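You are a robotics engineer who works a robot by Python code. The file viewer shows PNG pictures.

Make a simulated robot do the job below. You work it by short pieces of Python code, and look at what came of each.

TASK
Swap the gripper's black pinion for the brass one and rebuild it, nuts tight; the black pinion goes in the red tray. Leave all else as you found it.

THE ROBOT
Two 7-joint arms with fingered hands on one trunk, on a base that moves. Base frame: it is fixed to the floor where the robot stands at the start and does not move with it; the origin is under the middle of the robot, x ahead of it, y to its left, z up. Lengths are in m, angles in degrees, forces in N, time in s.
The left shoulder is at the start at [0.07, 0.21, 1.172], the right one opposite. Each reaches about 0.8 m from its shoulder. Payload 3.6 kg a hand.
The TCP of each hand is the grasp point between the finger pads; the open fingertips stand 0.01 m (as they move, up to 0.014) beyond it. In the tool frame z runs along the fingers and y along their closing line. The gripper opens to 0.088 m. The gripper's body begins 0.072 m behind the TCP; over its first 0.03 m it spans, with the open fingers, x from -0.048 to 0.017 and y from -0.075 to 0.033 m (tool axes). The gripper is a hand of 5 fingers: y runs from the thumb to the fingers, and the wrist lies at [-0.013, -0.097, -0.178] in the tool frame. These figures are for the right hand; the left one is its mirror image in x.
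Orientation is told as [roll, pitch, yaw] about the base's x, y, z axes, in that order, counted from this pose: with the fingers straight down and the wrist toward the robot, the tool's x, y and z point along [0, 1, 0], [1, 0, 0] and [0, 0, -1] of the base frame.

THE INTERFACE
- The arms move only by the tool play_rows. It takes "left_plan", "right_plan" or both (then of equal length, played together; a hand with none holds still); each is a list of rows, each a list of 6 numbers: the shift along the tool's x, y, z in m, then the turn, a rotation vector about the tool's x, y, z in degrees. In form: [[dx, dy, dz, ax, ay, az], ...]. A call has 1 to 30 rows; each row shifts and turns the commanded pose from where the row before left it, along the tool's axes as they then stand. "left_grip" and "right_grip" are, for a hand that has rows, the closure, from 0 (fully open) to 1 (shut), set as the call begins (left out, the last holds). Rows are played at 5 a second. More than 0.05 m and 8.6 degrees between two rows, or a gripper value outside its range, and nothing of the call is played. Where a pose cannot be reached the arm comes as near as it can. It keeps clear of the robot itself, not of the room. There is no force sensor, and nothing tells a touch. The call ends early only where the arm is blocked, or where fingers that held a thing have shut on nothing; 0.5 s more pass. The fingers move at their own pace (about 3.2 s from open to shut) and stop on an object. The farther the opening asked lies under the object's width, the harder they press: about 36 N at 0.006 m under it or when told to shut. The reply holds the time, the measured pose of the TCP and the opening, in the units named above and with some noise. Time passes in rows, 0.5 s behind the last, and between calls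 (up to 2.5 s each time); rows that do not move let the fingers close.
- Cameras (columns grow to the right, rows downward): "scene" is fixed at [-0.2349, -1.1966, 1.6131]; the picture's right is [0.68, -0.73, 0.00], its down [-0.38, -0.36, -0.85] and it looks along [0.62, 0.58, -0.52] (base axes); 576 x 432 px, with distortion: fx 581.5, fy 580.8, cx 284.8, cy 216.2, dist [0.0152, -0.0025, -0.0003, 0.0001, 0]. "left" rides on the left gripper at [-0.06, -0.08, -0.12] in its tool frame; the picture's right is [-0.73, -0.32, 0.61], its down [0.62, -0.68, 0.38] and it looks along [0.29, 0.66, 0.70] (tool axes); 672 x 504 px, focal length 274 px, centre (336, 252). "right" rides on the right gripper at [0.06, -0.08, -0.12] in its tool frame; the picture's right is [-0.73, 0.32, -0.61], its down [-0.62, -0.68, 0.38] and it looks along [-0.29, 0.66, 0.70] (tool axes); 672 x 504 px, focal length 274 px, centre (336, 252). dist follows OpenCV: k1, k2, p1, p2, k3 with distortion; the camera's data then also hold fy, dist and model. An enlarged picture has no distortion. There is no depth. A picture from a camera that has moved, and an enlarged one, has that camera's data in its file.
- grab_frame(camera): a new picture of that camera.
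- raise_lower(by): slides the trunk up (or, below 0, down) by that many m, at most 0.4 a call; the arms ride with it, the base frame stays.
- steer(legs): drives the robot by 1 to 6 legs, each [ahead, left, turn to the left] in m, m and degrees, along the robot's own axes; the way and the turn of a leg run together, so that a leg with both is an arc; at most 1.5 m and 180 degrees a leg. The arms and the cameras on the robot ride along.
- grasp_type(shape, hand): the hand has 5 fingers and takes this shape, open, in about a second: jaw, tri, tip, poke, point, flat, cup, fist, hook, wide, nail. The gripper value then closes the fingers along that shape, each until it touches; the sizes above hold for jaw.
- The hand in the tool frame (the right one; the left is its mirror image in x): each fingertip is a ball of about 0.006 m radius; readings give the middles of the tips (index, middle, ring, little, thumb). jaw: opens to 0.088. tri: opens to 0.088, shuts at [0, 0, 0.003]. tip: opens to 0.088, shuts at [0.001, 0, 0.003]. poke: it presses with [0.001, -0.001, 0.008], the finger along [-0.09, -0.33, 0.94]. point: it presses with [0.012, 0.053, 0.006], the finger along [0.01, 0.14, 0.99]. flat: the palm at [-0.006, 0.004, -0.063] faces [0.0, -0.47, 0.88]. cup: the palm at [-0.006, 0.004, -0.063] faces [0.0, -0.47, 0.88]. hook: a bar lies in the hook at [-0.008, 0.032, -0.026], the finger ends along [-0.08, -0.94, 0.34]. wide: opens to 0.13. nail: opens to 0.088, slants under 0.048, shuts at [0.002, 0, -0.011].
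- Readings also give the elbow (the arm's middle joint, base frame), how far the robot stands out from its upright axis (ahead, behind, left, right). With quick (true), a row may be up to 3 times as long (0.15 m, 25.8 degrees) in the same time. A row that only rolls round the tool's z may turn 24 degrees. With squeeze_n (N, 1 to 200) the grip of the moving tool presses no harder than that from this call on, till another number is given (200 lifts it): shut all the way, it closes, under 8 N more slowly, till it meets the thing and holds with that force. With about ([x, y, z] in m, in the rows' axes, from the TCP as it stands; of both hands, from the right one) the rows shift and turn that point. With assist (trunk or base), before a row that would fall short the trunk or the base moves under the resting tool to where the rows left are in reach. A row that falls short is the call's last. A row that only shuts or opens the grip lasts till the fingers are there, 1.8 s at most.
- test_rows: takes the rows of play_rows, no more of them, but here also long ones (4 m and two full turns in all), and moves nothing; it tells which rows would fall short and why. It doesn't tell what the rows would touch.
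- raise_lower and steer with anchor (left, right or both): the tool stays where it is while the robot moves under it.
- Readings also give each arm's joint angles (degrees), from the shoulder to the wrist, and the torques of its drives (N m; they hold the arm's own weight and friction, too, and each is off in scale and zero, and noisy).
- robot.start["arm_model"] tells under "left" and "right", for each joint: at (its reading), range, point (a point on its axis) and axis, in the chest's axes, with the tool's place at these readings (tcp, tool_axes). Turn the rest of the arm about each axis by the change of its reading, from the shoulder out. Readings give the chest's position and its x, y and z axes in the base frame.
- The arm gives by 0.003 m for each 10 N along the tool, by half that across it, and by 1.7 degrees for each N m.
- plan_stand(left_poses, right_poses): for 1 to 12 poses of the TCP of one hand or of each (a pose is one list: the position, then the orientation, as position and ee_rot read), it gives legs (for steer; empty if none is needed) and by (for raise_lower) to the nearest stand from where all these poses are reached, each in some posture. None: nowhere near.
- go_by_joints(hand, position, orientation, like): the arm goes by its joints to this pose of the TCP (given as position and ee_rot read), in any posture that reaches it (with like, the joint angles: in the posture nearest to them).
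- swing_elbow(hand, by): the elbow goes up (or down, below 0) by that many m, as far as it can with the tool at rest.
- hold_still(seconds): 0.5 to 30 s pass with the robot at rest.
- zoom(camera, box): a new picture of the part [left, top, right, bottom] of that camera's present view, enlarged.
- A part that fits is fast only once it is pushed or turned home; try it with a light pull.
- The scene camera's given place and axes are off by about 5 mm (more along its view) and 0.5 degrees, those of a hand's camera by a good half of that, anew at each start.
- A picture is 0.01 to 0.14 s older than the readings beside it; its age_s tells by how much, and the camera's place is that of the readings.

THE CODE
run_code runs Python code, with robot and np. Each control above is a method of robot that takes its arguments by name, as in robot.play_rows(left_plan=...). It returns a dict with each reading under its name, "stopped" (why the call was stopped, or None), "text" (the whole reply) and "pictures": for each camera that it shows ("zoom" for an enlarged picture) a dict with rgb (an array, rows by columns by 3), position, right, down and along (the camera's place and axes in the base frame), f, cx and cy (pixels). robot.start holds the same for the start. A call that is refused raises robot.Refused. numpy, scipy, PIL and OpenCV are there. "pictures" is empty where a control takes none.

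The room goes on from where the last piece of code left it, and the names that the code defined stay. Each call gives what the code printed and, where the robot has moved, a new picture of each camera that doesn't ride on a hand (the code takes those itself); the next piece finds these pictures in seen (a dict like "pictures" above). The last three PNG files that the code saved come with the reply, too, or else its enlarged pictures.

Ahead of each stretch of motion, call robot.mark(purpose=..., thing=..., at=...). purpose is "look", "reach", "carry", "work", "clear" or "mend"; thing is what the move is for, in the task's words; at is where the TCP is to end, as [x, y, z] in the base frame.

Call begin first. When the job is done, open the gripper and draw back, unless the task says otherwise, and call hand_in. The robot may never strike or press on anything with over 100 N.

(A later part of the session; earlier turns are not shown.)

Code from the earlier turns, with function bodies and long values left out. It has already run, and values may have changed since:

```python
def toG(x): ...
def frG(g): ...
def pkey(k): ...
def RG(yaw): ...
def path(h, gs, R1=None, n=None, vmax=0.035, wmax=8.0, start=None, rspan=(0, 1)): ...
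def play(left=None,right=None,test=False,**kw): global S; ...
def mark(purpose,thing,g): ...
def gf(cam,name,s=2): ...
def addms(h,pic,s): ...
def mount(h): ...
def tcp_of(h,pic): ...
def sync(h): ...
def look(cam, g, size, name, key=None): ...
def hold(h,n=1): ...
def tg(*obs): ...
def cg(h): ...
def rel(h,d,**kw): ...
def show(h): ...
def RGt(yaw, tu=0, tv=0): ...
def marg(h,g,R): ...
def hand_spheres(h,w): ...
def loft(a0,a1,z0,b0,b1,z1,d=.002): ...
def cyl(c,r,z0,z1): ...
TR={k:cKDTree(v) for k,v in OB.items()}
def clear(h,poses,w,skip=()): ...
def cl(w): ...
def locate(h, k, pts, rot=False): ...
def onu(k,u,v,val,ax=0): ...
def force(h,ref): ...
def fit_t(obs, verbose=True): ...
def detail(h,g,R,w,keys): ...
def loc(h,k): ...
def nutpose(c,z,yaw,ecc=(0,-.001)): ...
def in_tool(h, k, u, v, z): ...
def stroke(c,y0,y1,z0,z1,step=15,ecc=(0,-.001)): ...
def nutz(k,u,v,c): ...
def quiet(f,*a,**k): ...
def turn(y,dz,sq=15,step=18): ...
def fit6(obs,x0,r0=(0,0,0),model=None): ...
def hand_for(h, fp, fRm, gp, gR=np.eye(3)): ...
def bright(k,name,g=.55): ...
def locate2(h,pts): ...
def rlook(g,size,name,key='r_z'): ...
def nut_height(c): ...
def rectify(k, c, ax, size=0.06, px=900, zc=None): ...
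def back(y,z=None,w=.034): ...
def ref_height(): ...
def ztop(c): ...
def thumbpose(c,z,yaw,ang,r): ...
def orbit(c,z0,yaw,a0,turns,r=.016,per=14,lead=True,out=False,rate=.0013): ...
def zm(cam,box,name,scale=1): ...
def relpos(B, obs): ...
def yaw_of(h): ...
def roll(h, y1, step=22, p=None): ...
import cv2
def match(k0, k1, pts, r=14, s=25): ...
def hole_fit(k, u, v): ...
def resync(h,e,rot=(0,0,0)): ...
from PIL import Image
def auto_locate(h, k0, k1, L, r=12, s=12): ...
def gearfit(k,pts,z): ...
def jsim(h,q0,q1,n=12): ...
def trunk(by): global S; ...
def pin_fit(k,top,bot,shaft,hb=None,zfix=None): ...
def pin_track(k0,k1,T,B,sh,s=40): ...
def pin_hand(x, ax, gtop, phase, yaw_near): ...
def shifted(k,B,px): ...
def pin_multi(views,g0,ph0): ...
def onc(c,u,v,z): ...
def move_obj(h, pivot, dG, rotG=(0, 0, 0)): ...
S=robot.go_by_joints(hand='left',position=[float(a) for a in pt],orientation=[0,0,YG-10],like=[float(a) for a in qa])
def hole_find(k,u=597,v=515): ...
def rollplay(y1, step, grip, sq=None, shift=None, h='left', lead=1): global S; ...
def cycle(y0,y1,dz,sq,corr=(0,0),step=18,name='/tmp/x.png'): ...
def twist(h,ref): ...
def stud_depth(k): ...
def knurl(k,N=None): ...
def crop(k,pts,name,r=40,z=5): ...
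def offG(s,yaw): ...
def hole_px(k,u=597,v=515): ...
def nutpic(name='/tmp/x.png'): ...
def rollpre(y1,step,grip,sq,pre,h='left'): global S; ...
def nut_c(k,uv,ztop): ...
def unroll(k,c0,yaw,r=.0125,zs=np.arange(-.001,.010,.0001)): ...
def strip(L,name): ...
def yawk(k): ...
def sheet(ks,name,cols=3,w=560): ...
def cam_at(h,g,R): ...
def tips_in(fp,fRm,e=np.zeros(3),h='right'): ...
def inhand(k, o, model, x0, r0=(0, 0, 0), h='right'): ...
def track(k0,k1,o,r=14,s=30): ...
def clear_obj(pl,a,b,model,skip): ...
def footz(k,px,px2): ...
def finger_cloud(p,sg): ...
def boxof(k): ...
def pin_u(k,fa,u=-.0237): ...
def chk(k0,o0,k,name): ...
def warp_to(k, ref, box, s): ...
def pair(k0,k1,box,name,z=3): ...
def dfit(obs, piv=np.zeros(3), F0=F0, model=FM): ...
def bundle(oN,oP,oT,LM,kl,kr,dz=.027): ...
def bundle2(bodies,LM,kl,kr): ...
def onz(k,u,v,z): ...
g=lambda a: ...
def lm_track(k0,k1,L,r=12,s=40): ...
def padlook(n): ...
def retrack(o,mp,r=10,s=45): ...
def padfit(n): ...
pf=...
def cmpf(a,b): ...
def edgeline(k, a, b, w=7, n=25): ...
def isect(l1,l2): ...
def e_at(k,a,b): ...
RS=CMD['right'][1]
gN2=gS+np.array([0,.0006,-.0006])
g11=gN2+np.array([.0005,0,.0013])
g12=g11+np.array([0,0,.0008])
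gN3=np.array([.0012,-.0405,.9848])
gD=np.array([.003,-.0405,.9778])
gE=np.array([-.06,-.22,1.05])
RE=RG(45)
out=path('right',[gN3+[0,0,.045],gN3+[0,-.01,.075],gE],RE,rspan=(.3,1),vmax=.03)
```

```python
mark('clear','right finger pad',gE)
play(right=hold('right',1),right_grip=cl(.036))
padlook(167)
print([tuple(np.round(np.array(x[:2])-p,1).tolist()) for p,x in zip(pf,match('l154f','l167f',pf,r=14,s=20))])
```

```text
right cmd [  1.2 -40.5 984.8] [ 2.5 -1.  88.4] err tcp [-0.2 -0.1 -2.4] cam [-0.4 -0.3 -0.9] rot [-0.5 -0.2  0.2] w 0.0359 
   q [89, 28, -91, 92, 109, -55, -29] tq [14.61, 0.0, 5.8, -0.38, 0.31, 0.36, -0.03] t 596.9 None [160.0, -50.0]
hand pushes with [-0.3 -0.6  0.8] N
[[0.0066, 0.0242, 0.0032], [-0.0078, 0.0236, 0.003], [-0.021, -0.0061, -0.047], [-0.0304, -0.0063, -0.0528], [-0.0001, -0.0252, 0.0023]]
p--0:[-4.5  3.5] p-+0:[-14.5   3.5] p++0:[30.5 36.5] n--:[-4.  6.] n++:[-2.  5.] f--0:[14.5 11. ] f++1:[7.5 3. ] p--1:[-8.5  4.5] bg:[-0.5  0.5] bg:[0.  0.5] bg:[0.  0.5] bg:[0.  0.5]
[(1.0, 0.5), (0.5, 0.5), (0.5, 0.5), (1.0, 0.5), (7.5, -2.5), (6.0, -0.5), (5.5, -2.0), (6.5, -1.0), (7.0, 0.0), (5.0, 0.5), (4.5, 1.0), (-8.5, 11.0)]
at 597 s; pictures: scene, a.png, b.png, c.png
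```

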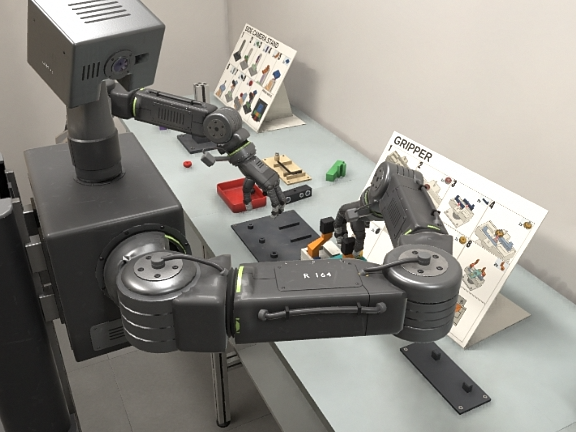

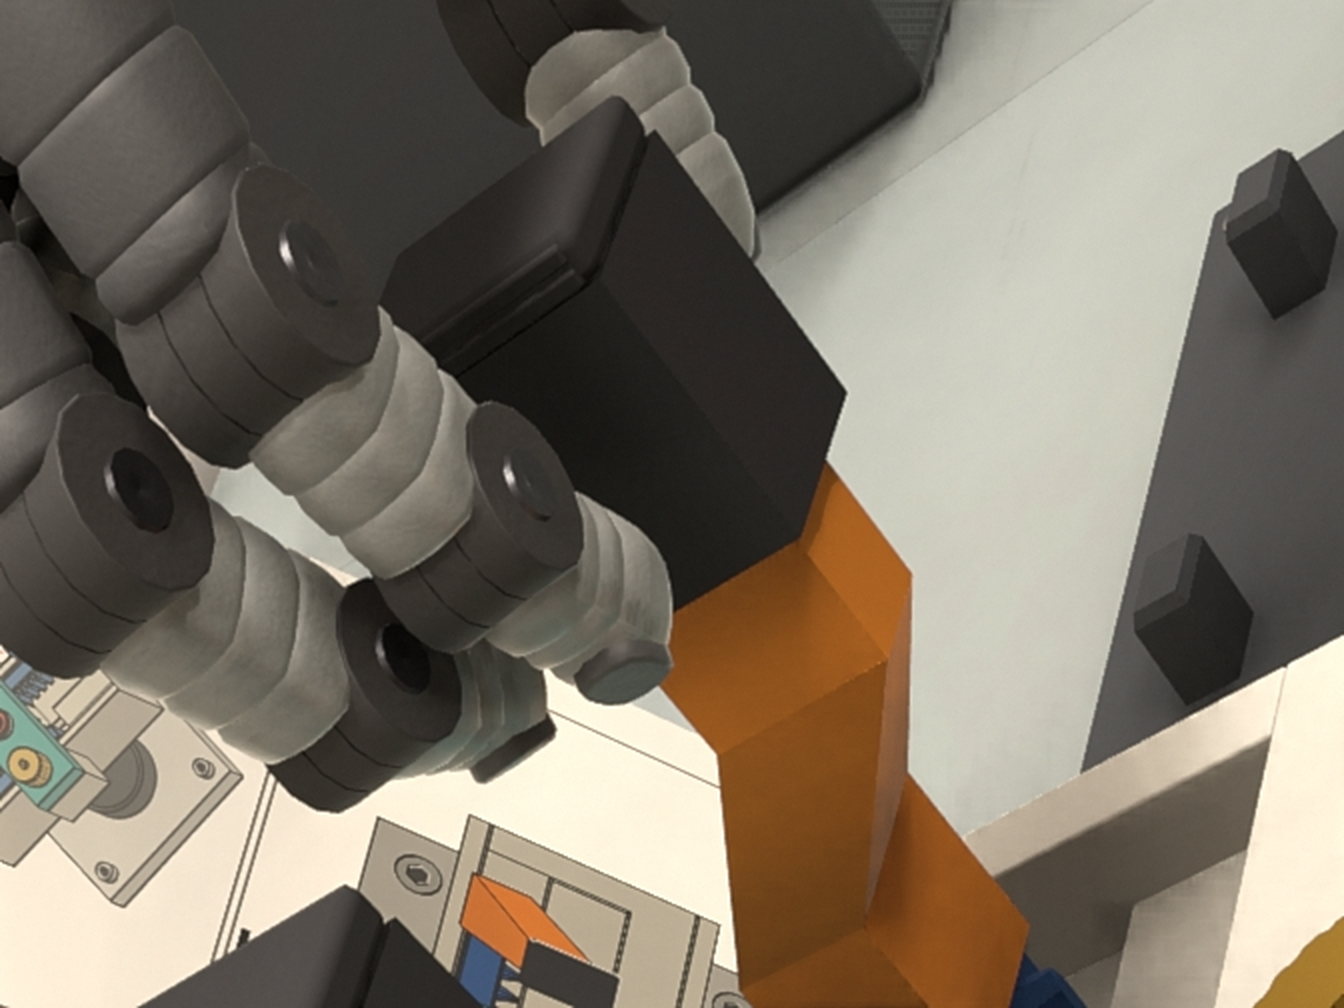

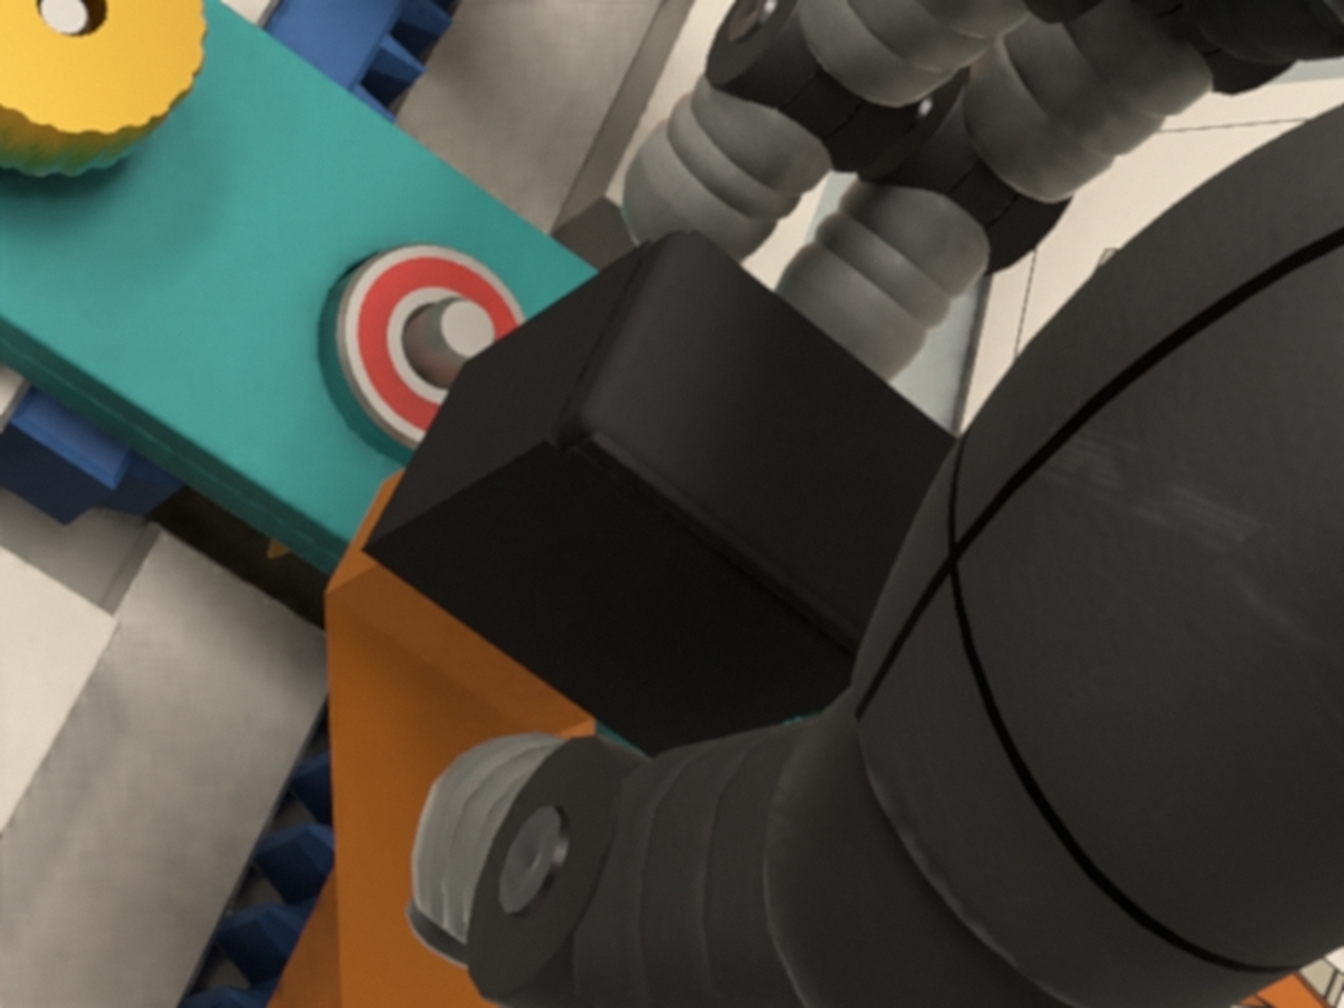

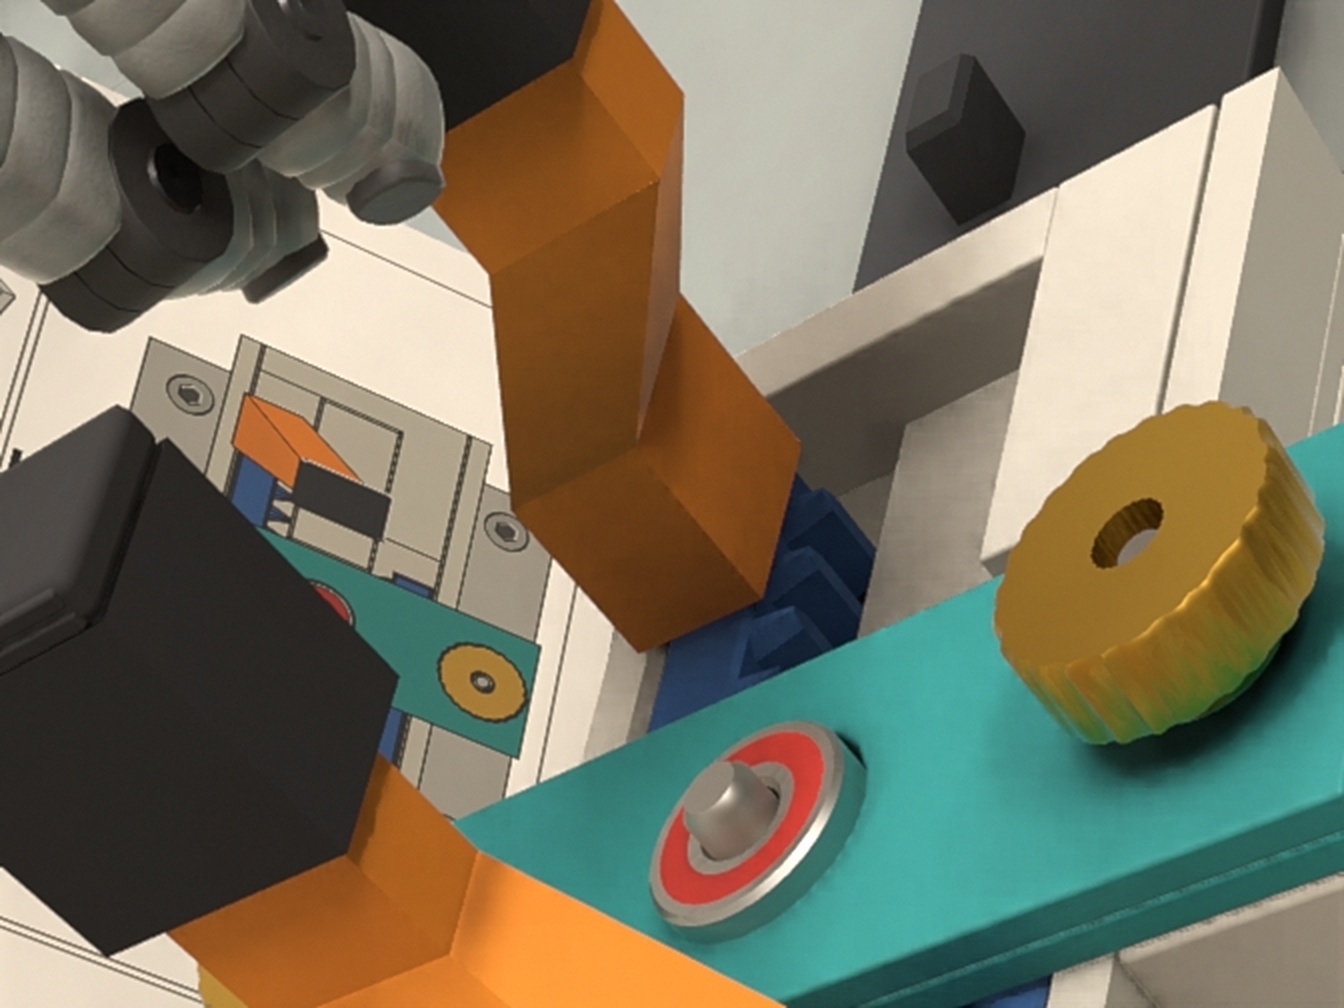

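```python
print({k:(np.round(t.data.min(0)*1000).tolist(),np.round(t.data.max(0)*1000).tolist()) for k,t in TR.items()})
gE=np.array([-.01,-.235,1.035])
out=path('right',[gN3+[0,0,.04],gN3+[0,-.012,.06],gE],RS,vmax=.03)
clear('right',out,.06); play(right=out,test=True)
print(np.round([toG(p)*1000 for p,_ in out]))
gf('left','a.png');
```

```text
{'house': ([-37.0, -86.0, 880.0], [37.0, 84.0, 909.0]), 'cover': ([-62.0, -22.0, 909.0], [62.0, 19.0, 917.0]), 'nutN': ([-62.0, -15.0, 918.0], [-34.0, 13.0, 931.0]), 'nutF': ([34.0, -15.0, 918.0], [62.0, 13.0, 931.0]), 'board': ([113.0, -238.0, 824.0], [296.0, 193.0, 1084.0]), 'table': ([-170.0, -500.0, 820.0], [200.0, 600.0, 827.0]), 'fL': ([-32.0, 32.0, 910.0], [13.0, 63.0, 998.0]), 'tenons': ([-29.0, -63.0, 909.0], [29.0, 60.0, 930.0]), 'fR': ([-13.0, -66.0, 910.0], [32.0, -35.0, 998.0])}
18:fR/thumb0 25:fR/thumb0 32:fR/middle0 32:fR/middle0 41:fR/middle0 60:fR/middle0 81:fR/middle0 106:fR/middle0 127:fR/middle0 138:fR/middle0
10 every row is in reach
right fingertips at the last pose, as now bent (base frame): [[0.455, -0.807, 1.033], [0.469, -0.812, 1.032], [0.472, -0.847, 1.081], [0.48, -0.85, 1.087], [0.443, -0.855, 1.032]]
[[   1.  -41.  996.]
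 [   1.  -42. 1019.]
 [   1.  -58. 1038.]
 [  -1.  -87. 1040.]
 [  -3. -115. 1040.]
 [  -4. -144. 1039.]
 [  -6. -172. 1038.]
 [  -8. -201. 1037.]
 [  -9. -224. 1036.]
 [ -10. -235. 1035.]]
at 597 s; pictures: scene, a.png
```

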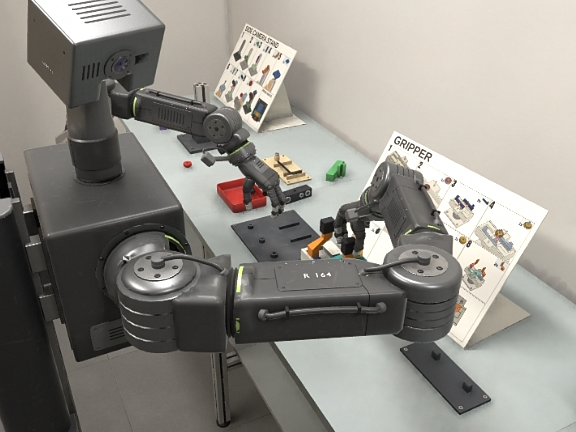

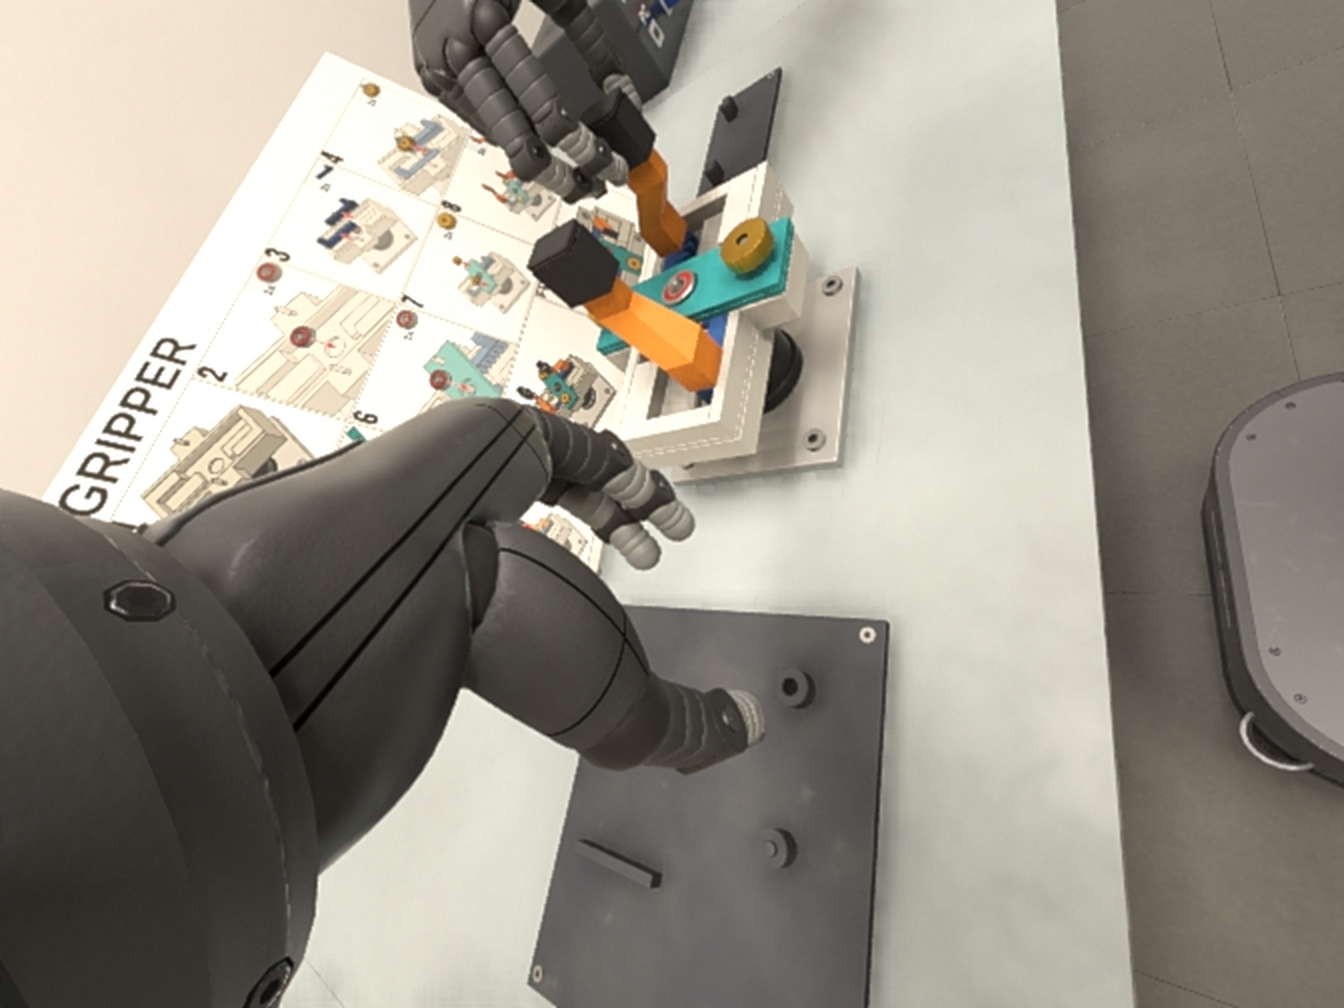

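```python
mark('clear','gripper',gE)
play(right=out,right_grip=cl(.06))
look('scene',np.array([0,-.005,.94]),.2,'a.png','s170')
box=(20,20,860,850)
A=warp_to('s5','s5',box,1.4); B=warp_to('s170','s5',box,1.4)
gg=lambda a:cv2.cvtColor(a,cv2.COLOR_RGB2GRAY)
Image.fromarray((((np.dstack([gg(A),gg(B),gg(B)])/255.)**.6)*255).astype(np.uint8)).save('b.png')
look('left',np.array([0,0,.945]),.24,'c.png','l170')
```

```text
right cmd [ -10. -235. 1035.] [ 2.5 -1.  88.4] err tcp [1.3 0.2 2.1] cam [ 0.6 -0.4  0.8] rot [-0.4 -0.2  0.2] w 0.0589 
   q [93, 56, -86, 100, 121, -71, -48] tq [11.67, -0.68, 5.53, -0.6, 0.36, 0.33, 0.01] t 600.0 None [180.0, -40.0]
at 600 s; pictures: scene, a.png, b.png, c.png
```

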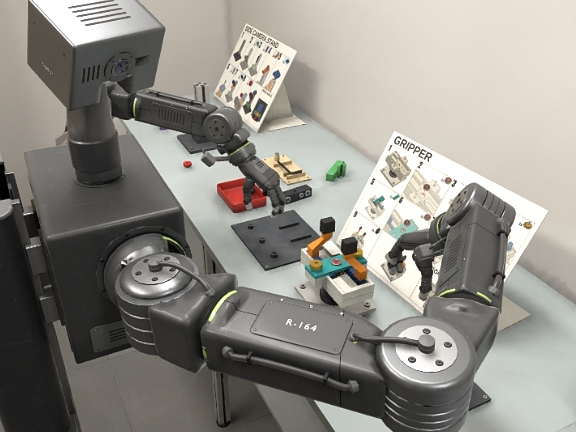

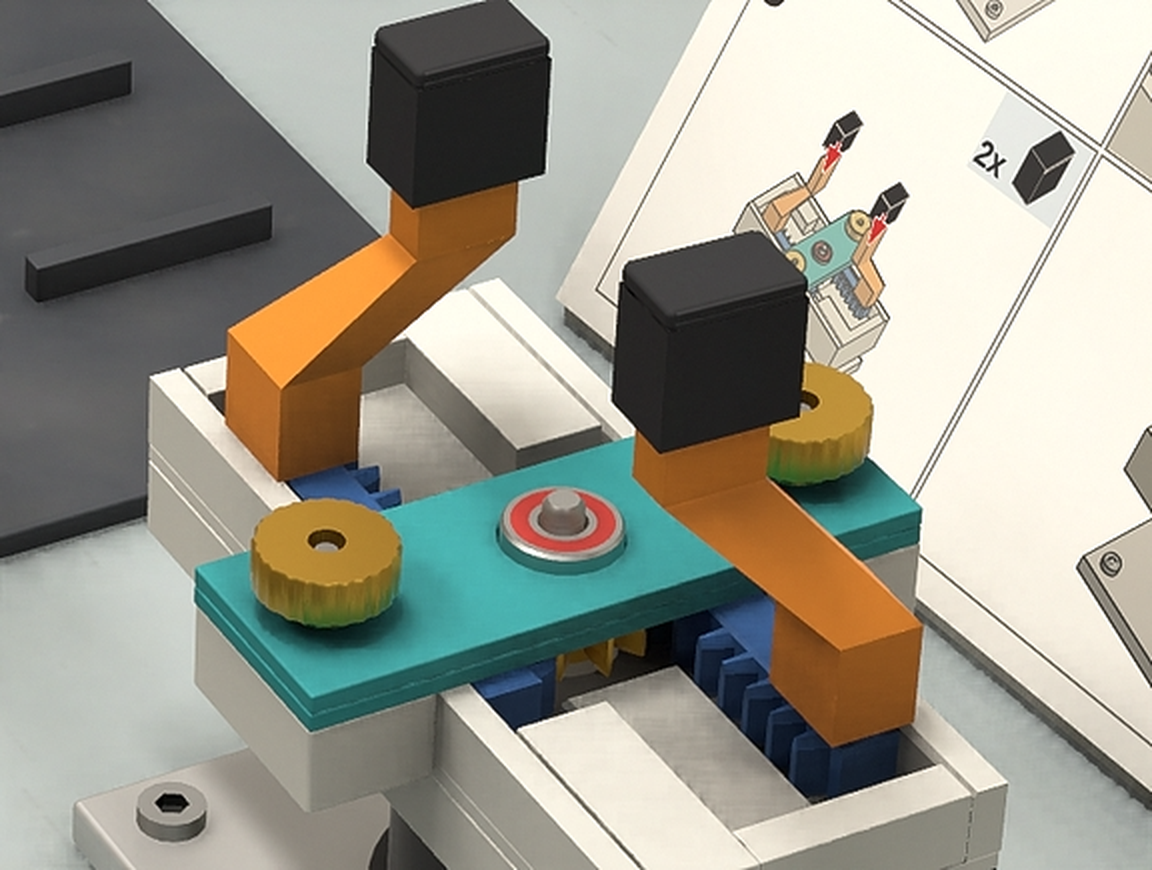

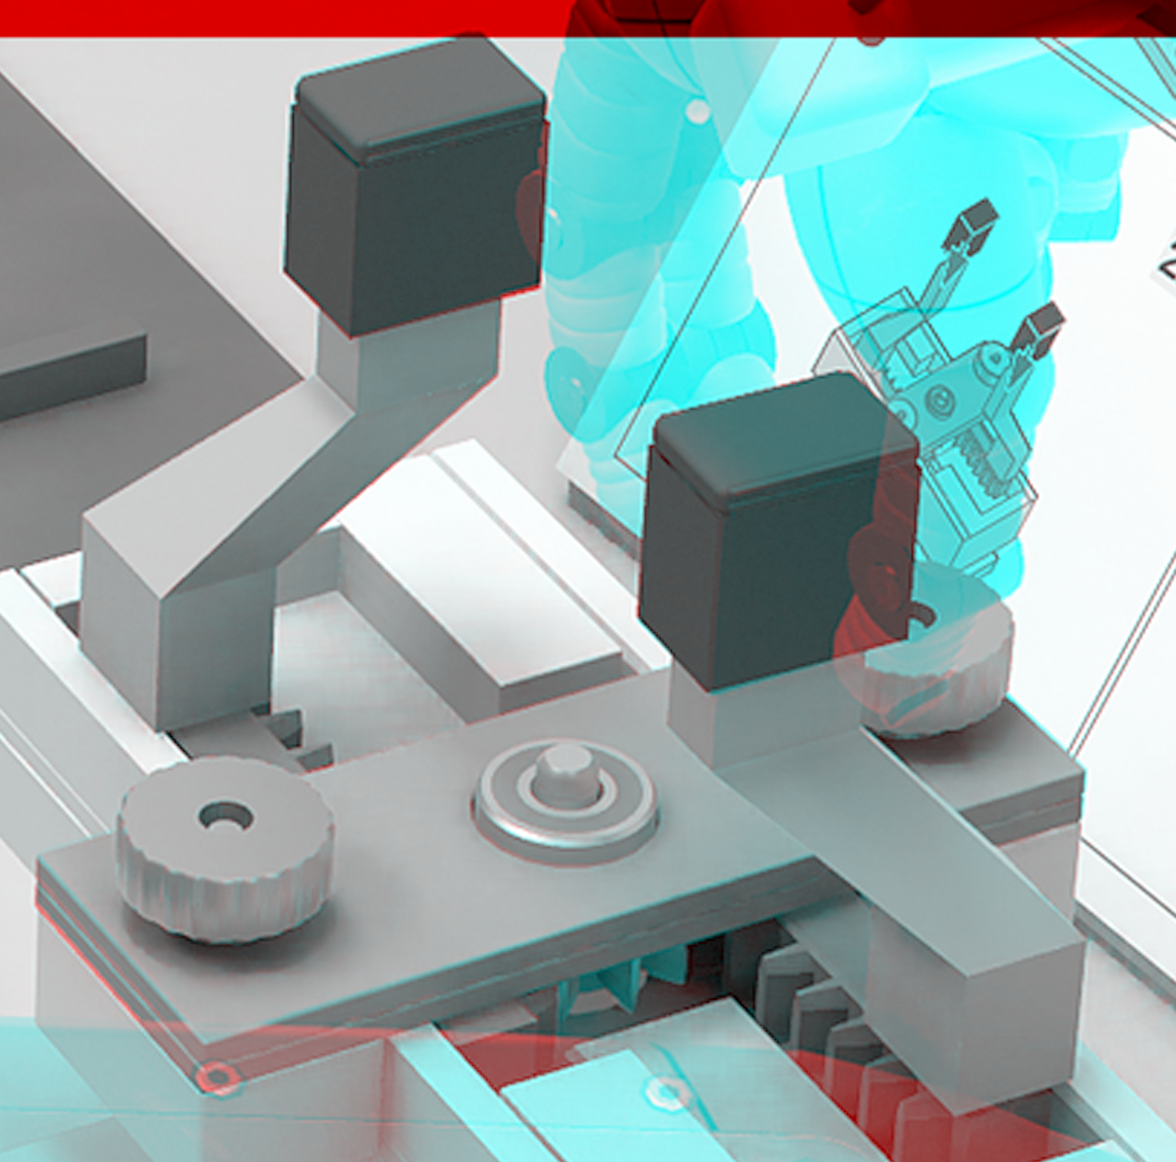

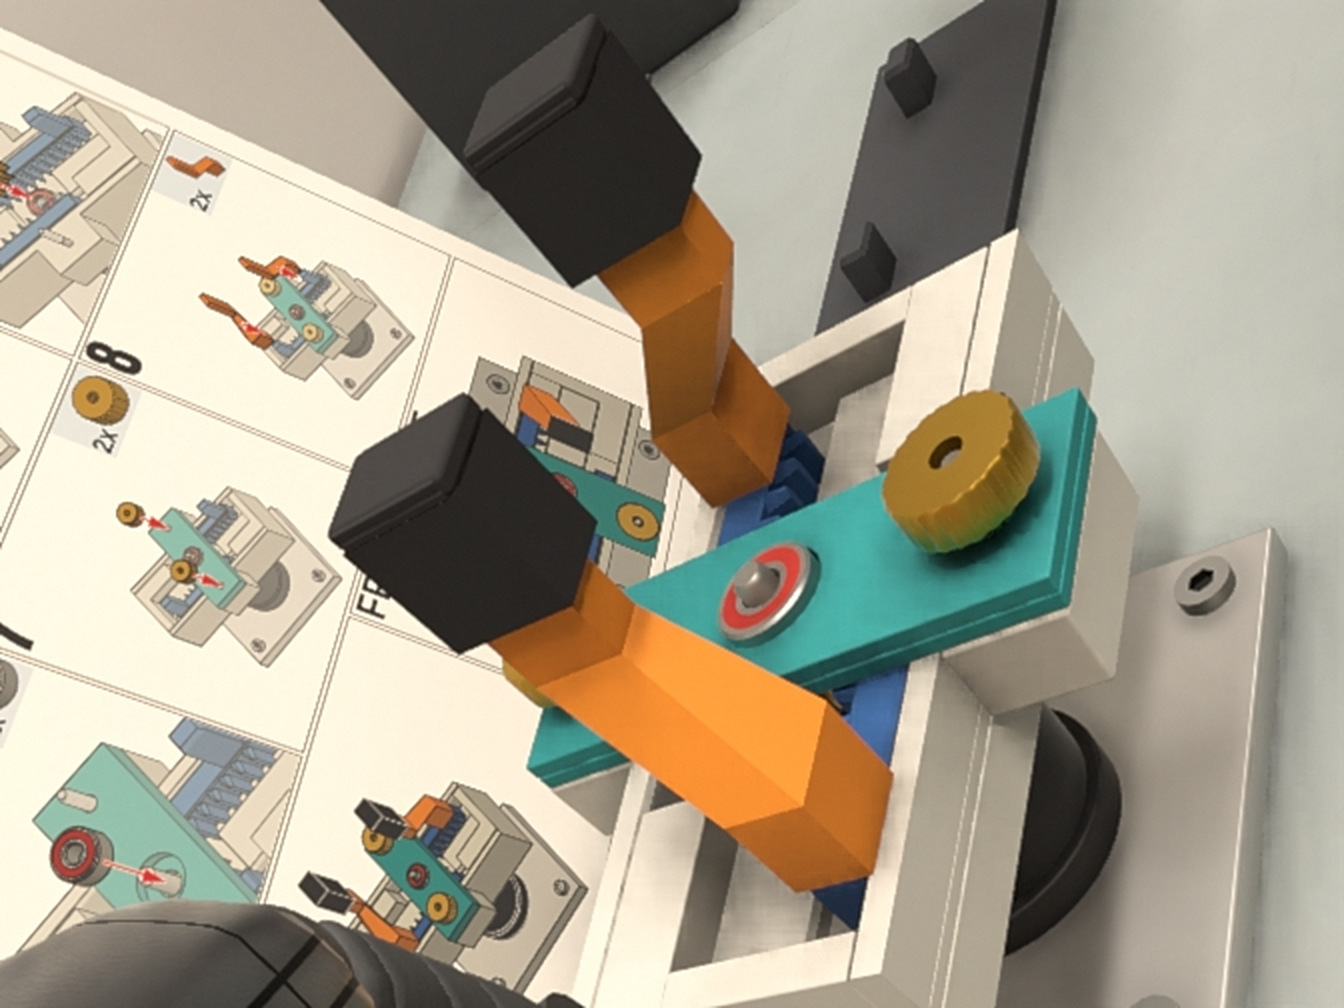

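```python
p0=robot.start['pictures']['scene']['rgb']; p1=robot.grab_frame(camera='scene')['pictures']['scene']['rgb']
Image.fromarray(np.hstack([p0,p1])).resize((1728,648),Image.LANCZOS).save('a.png')
zm('scene',[195,135,355,255],'b.png',2)
look('right',np.array([-.02,.47,.84]),.3,'c.png','r171')
print(S['left_width'],S['right_width'])
```

```text
0.0481 0.0589
at 600 s; pictures: a.png, b.png, c.png
```

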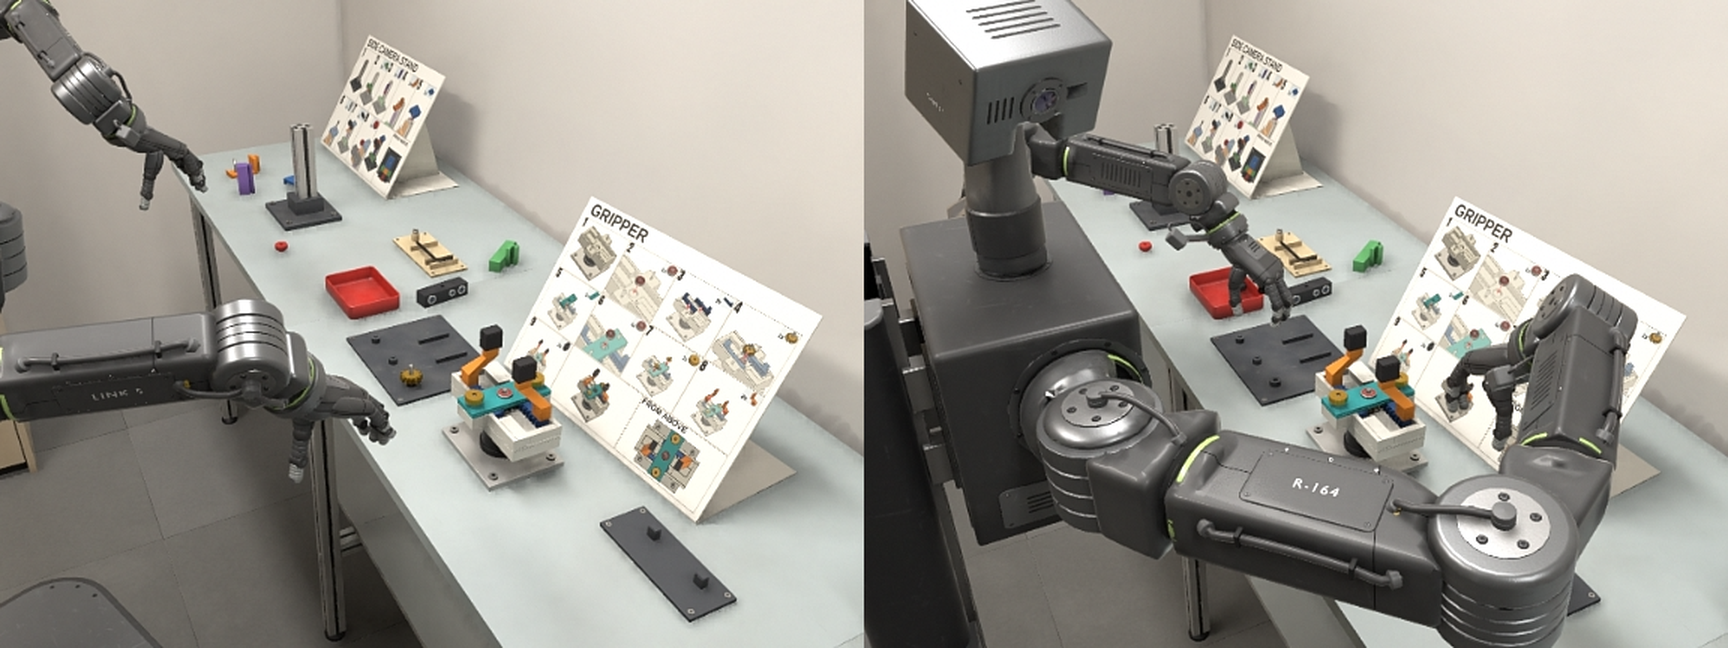

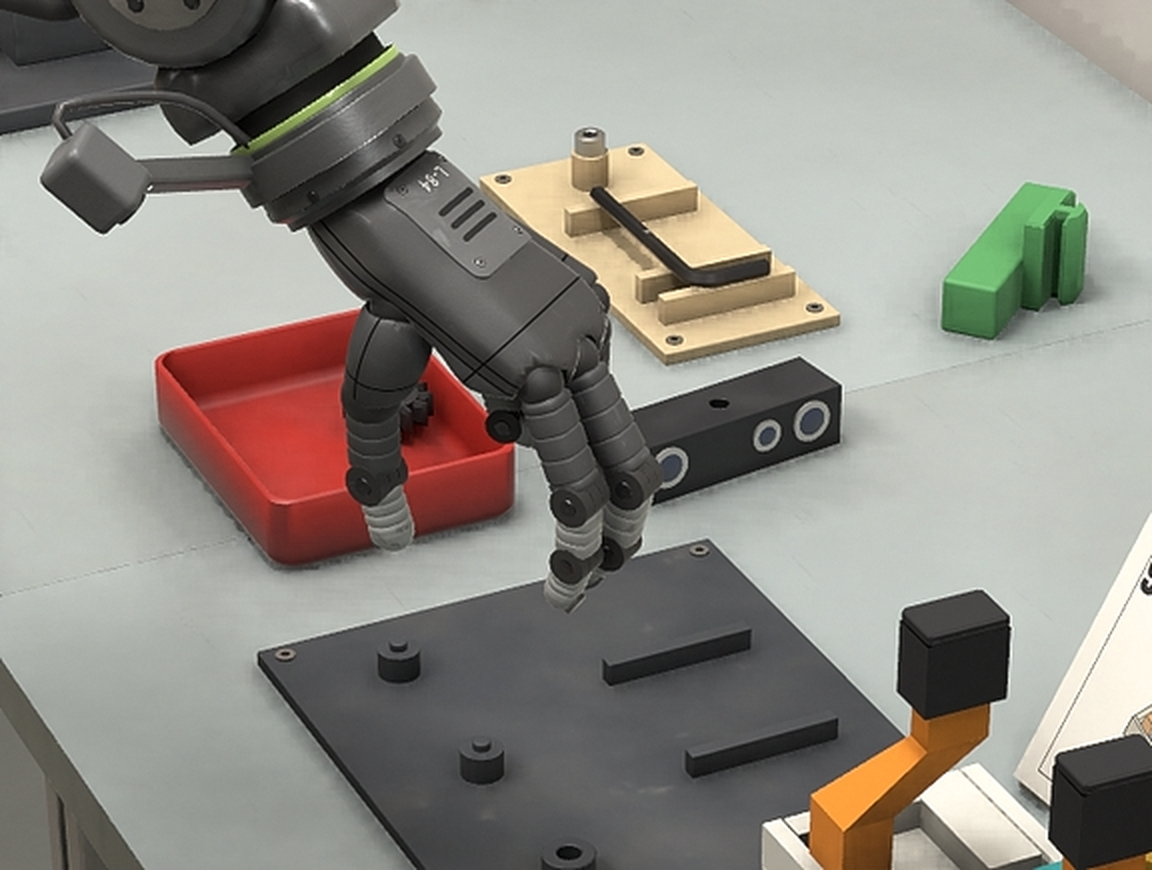

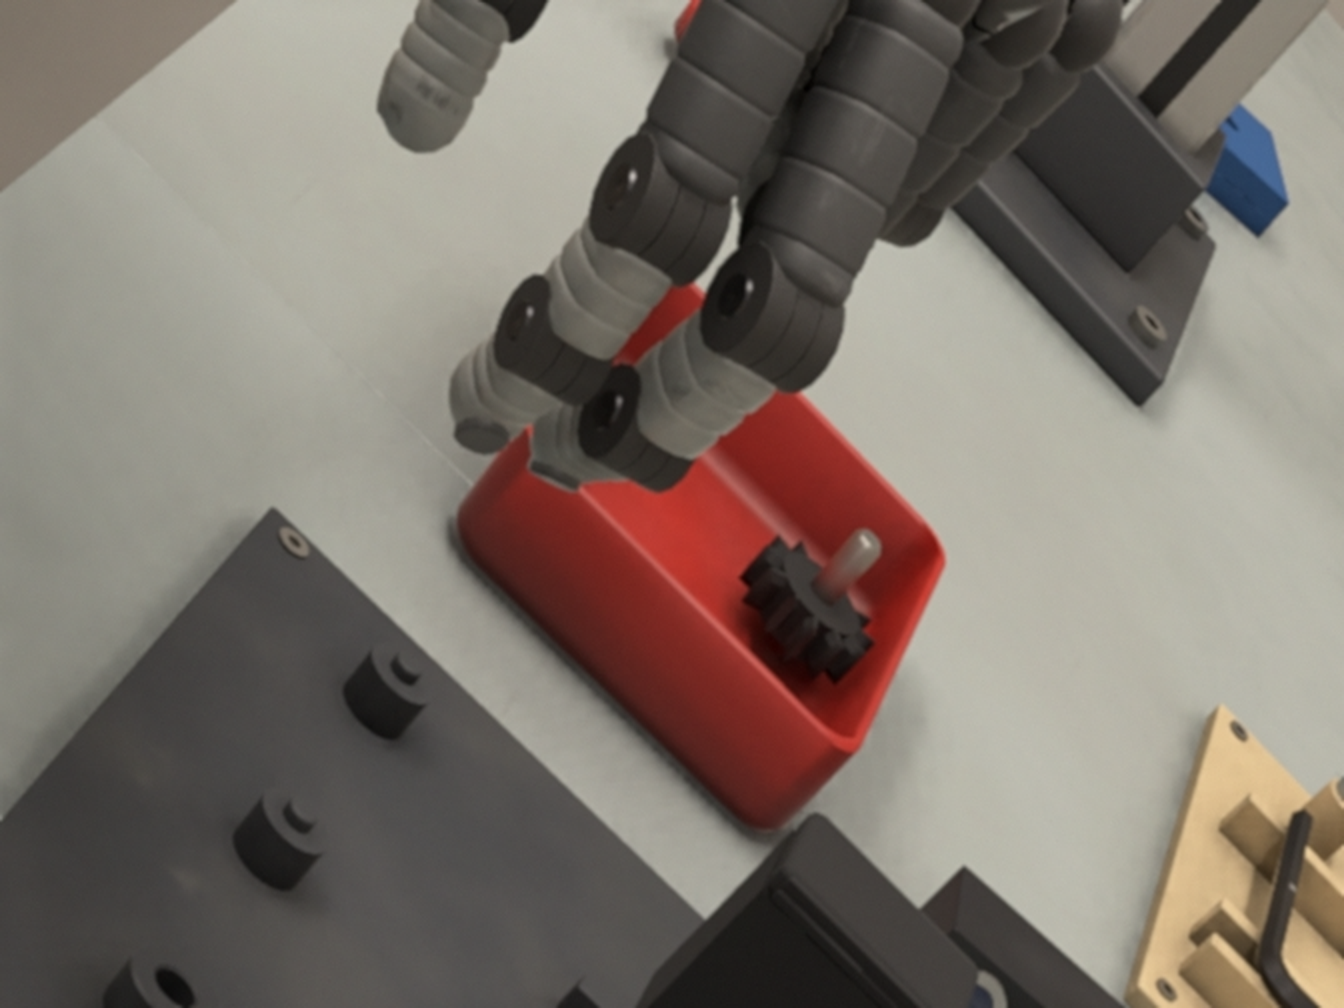

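Request:
hand_in()

```text
Handed in.
```

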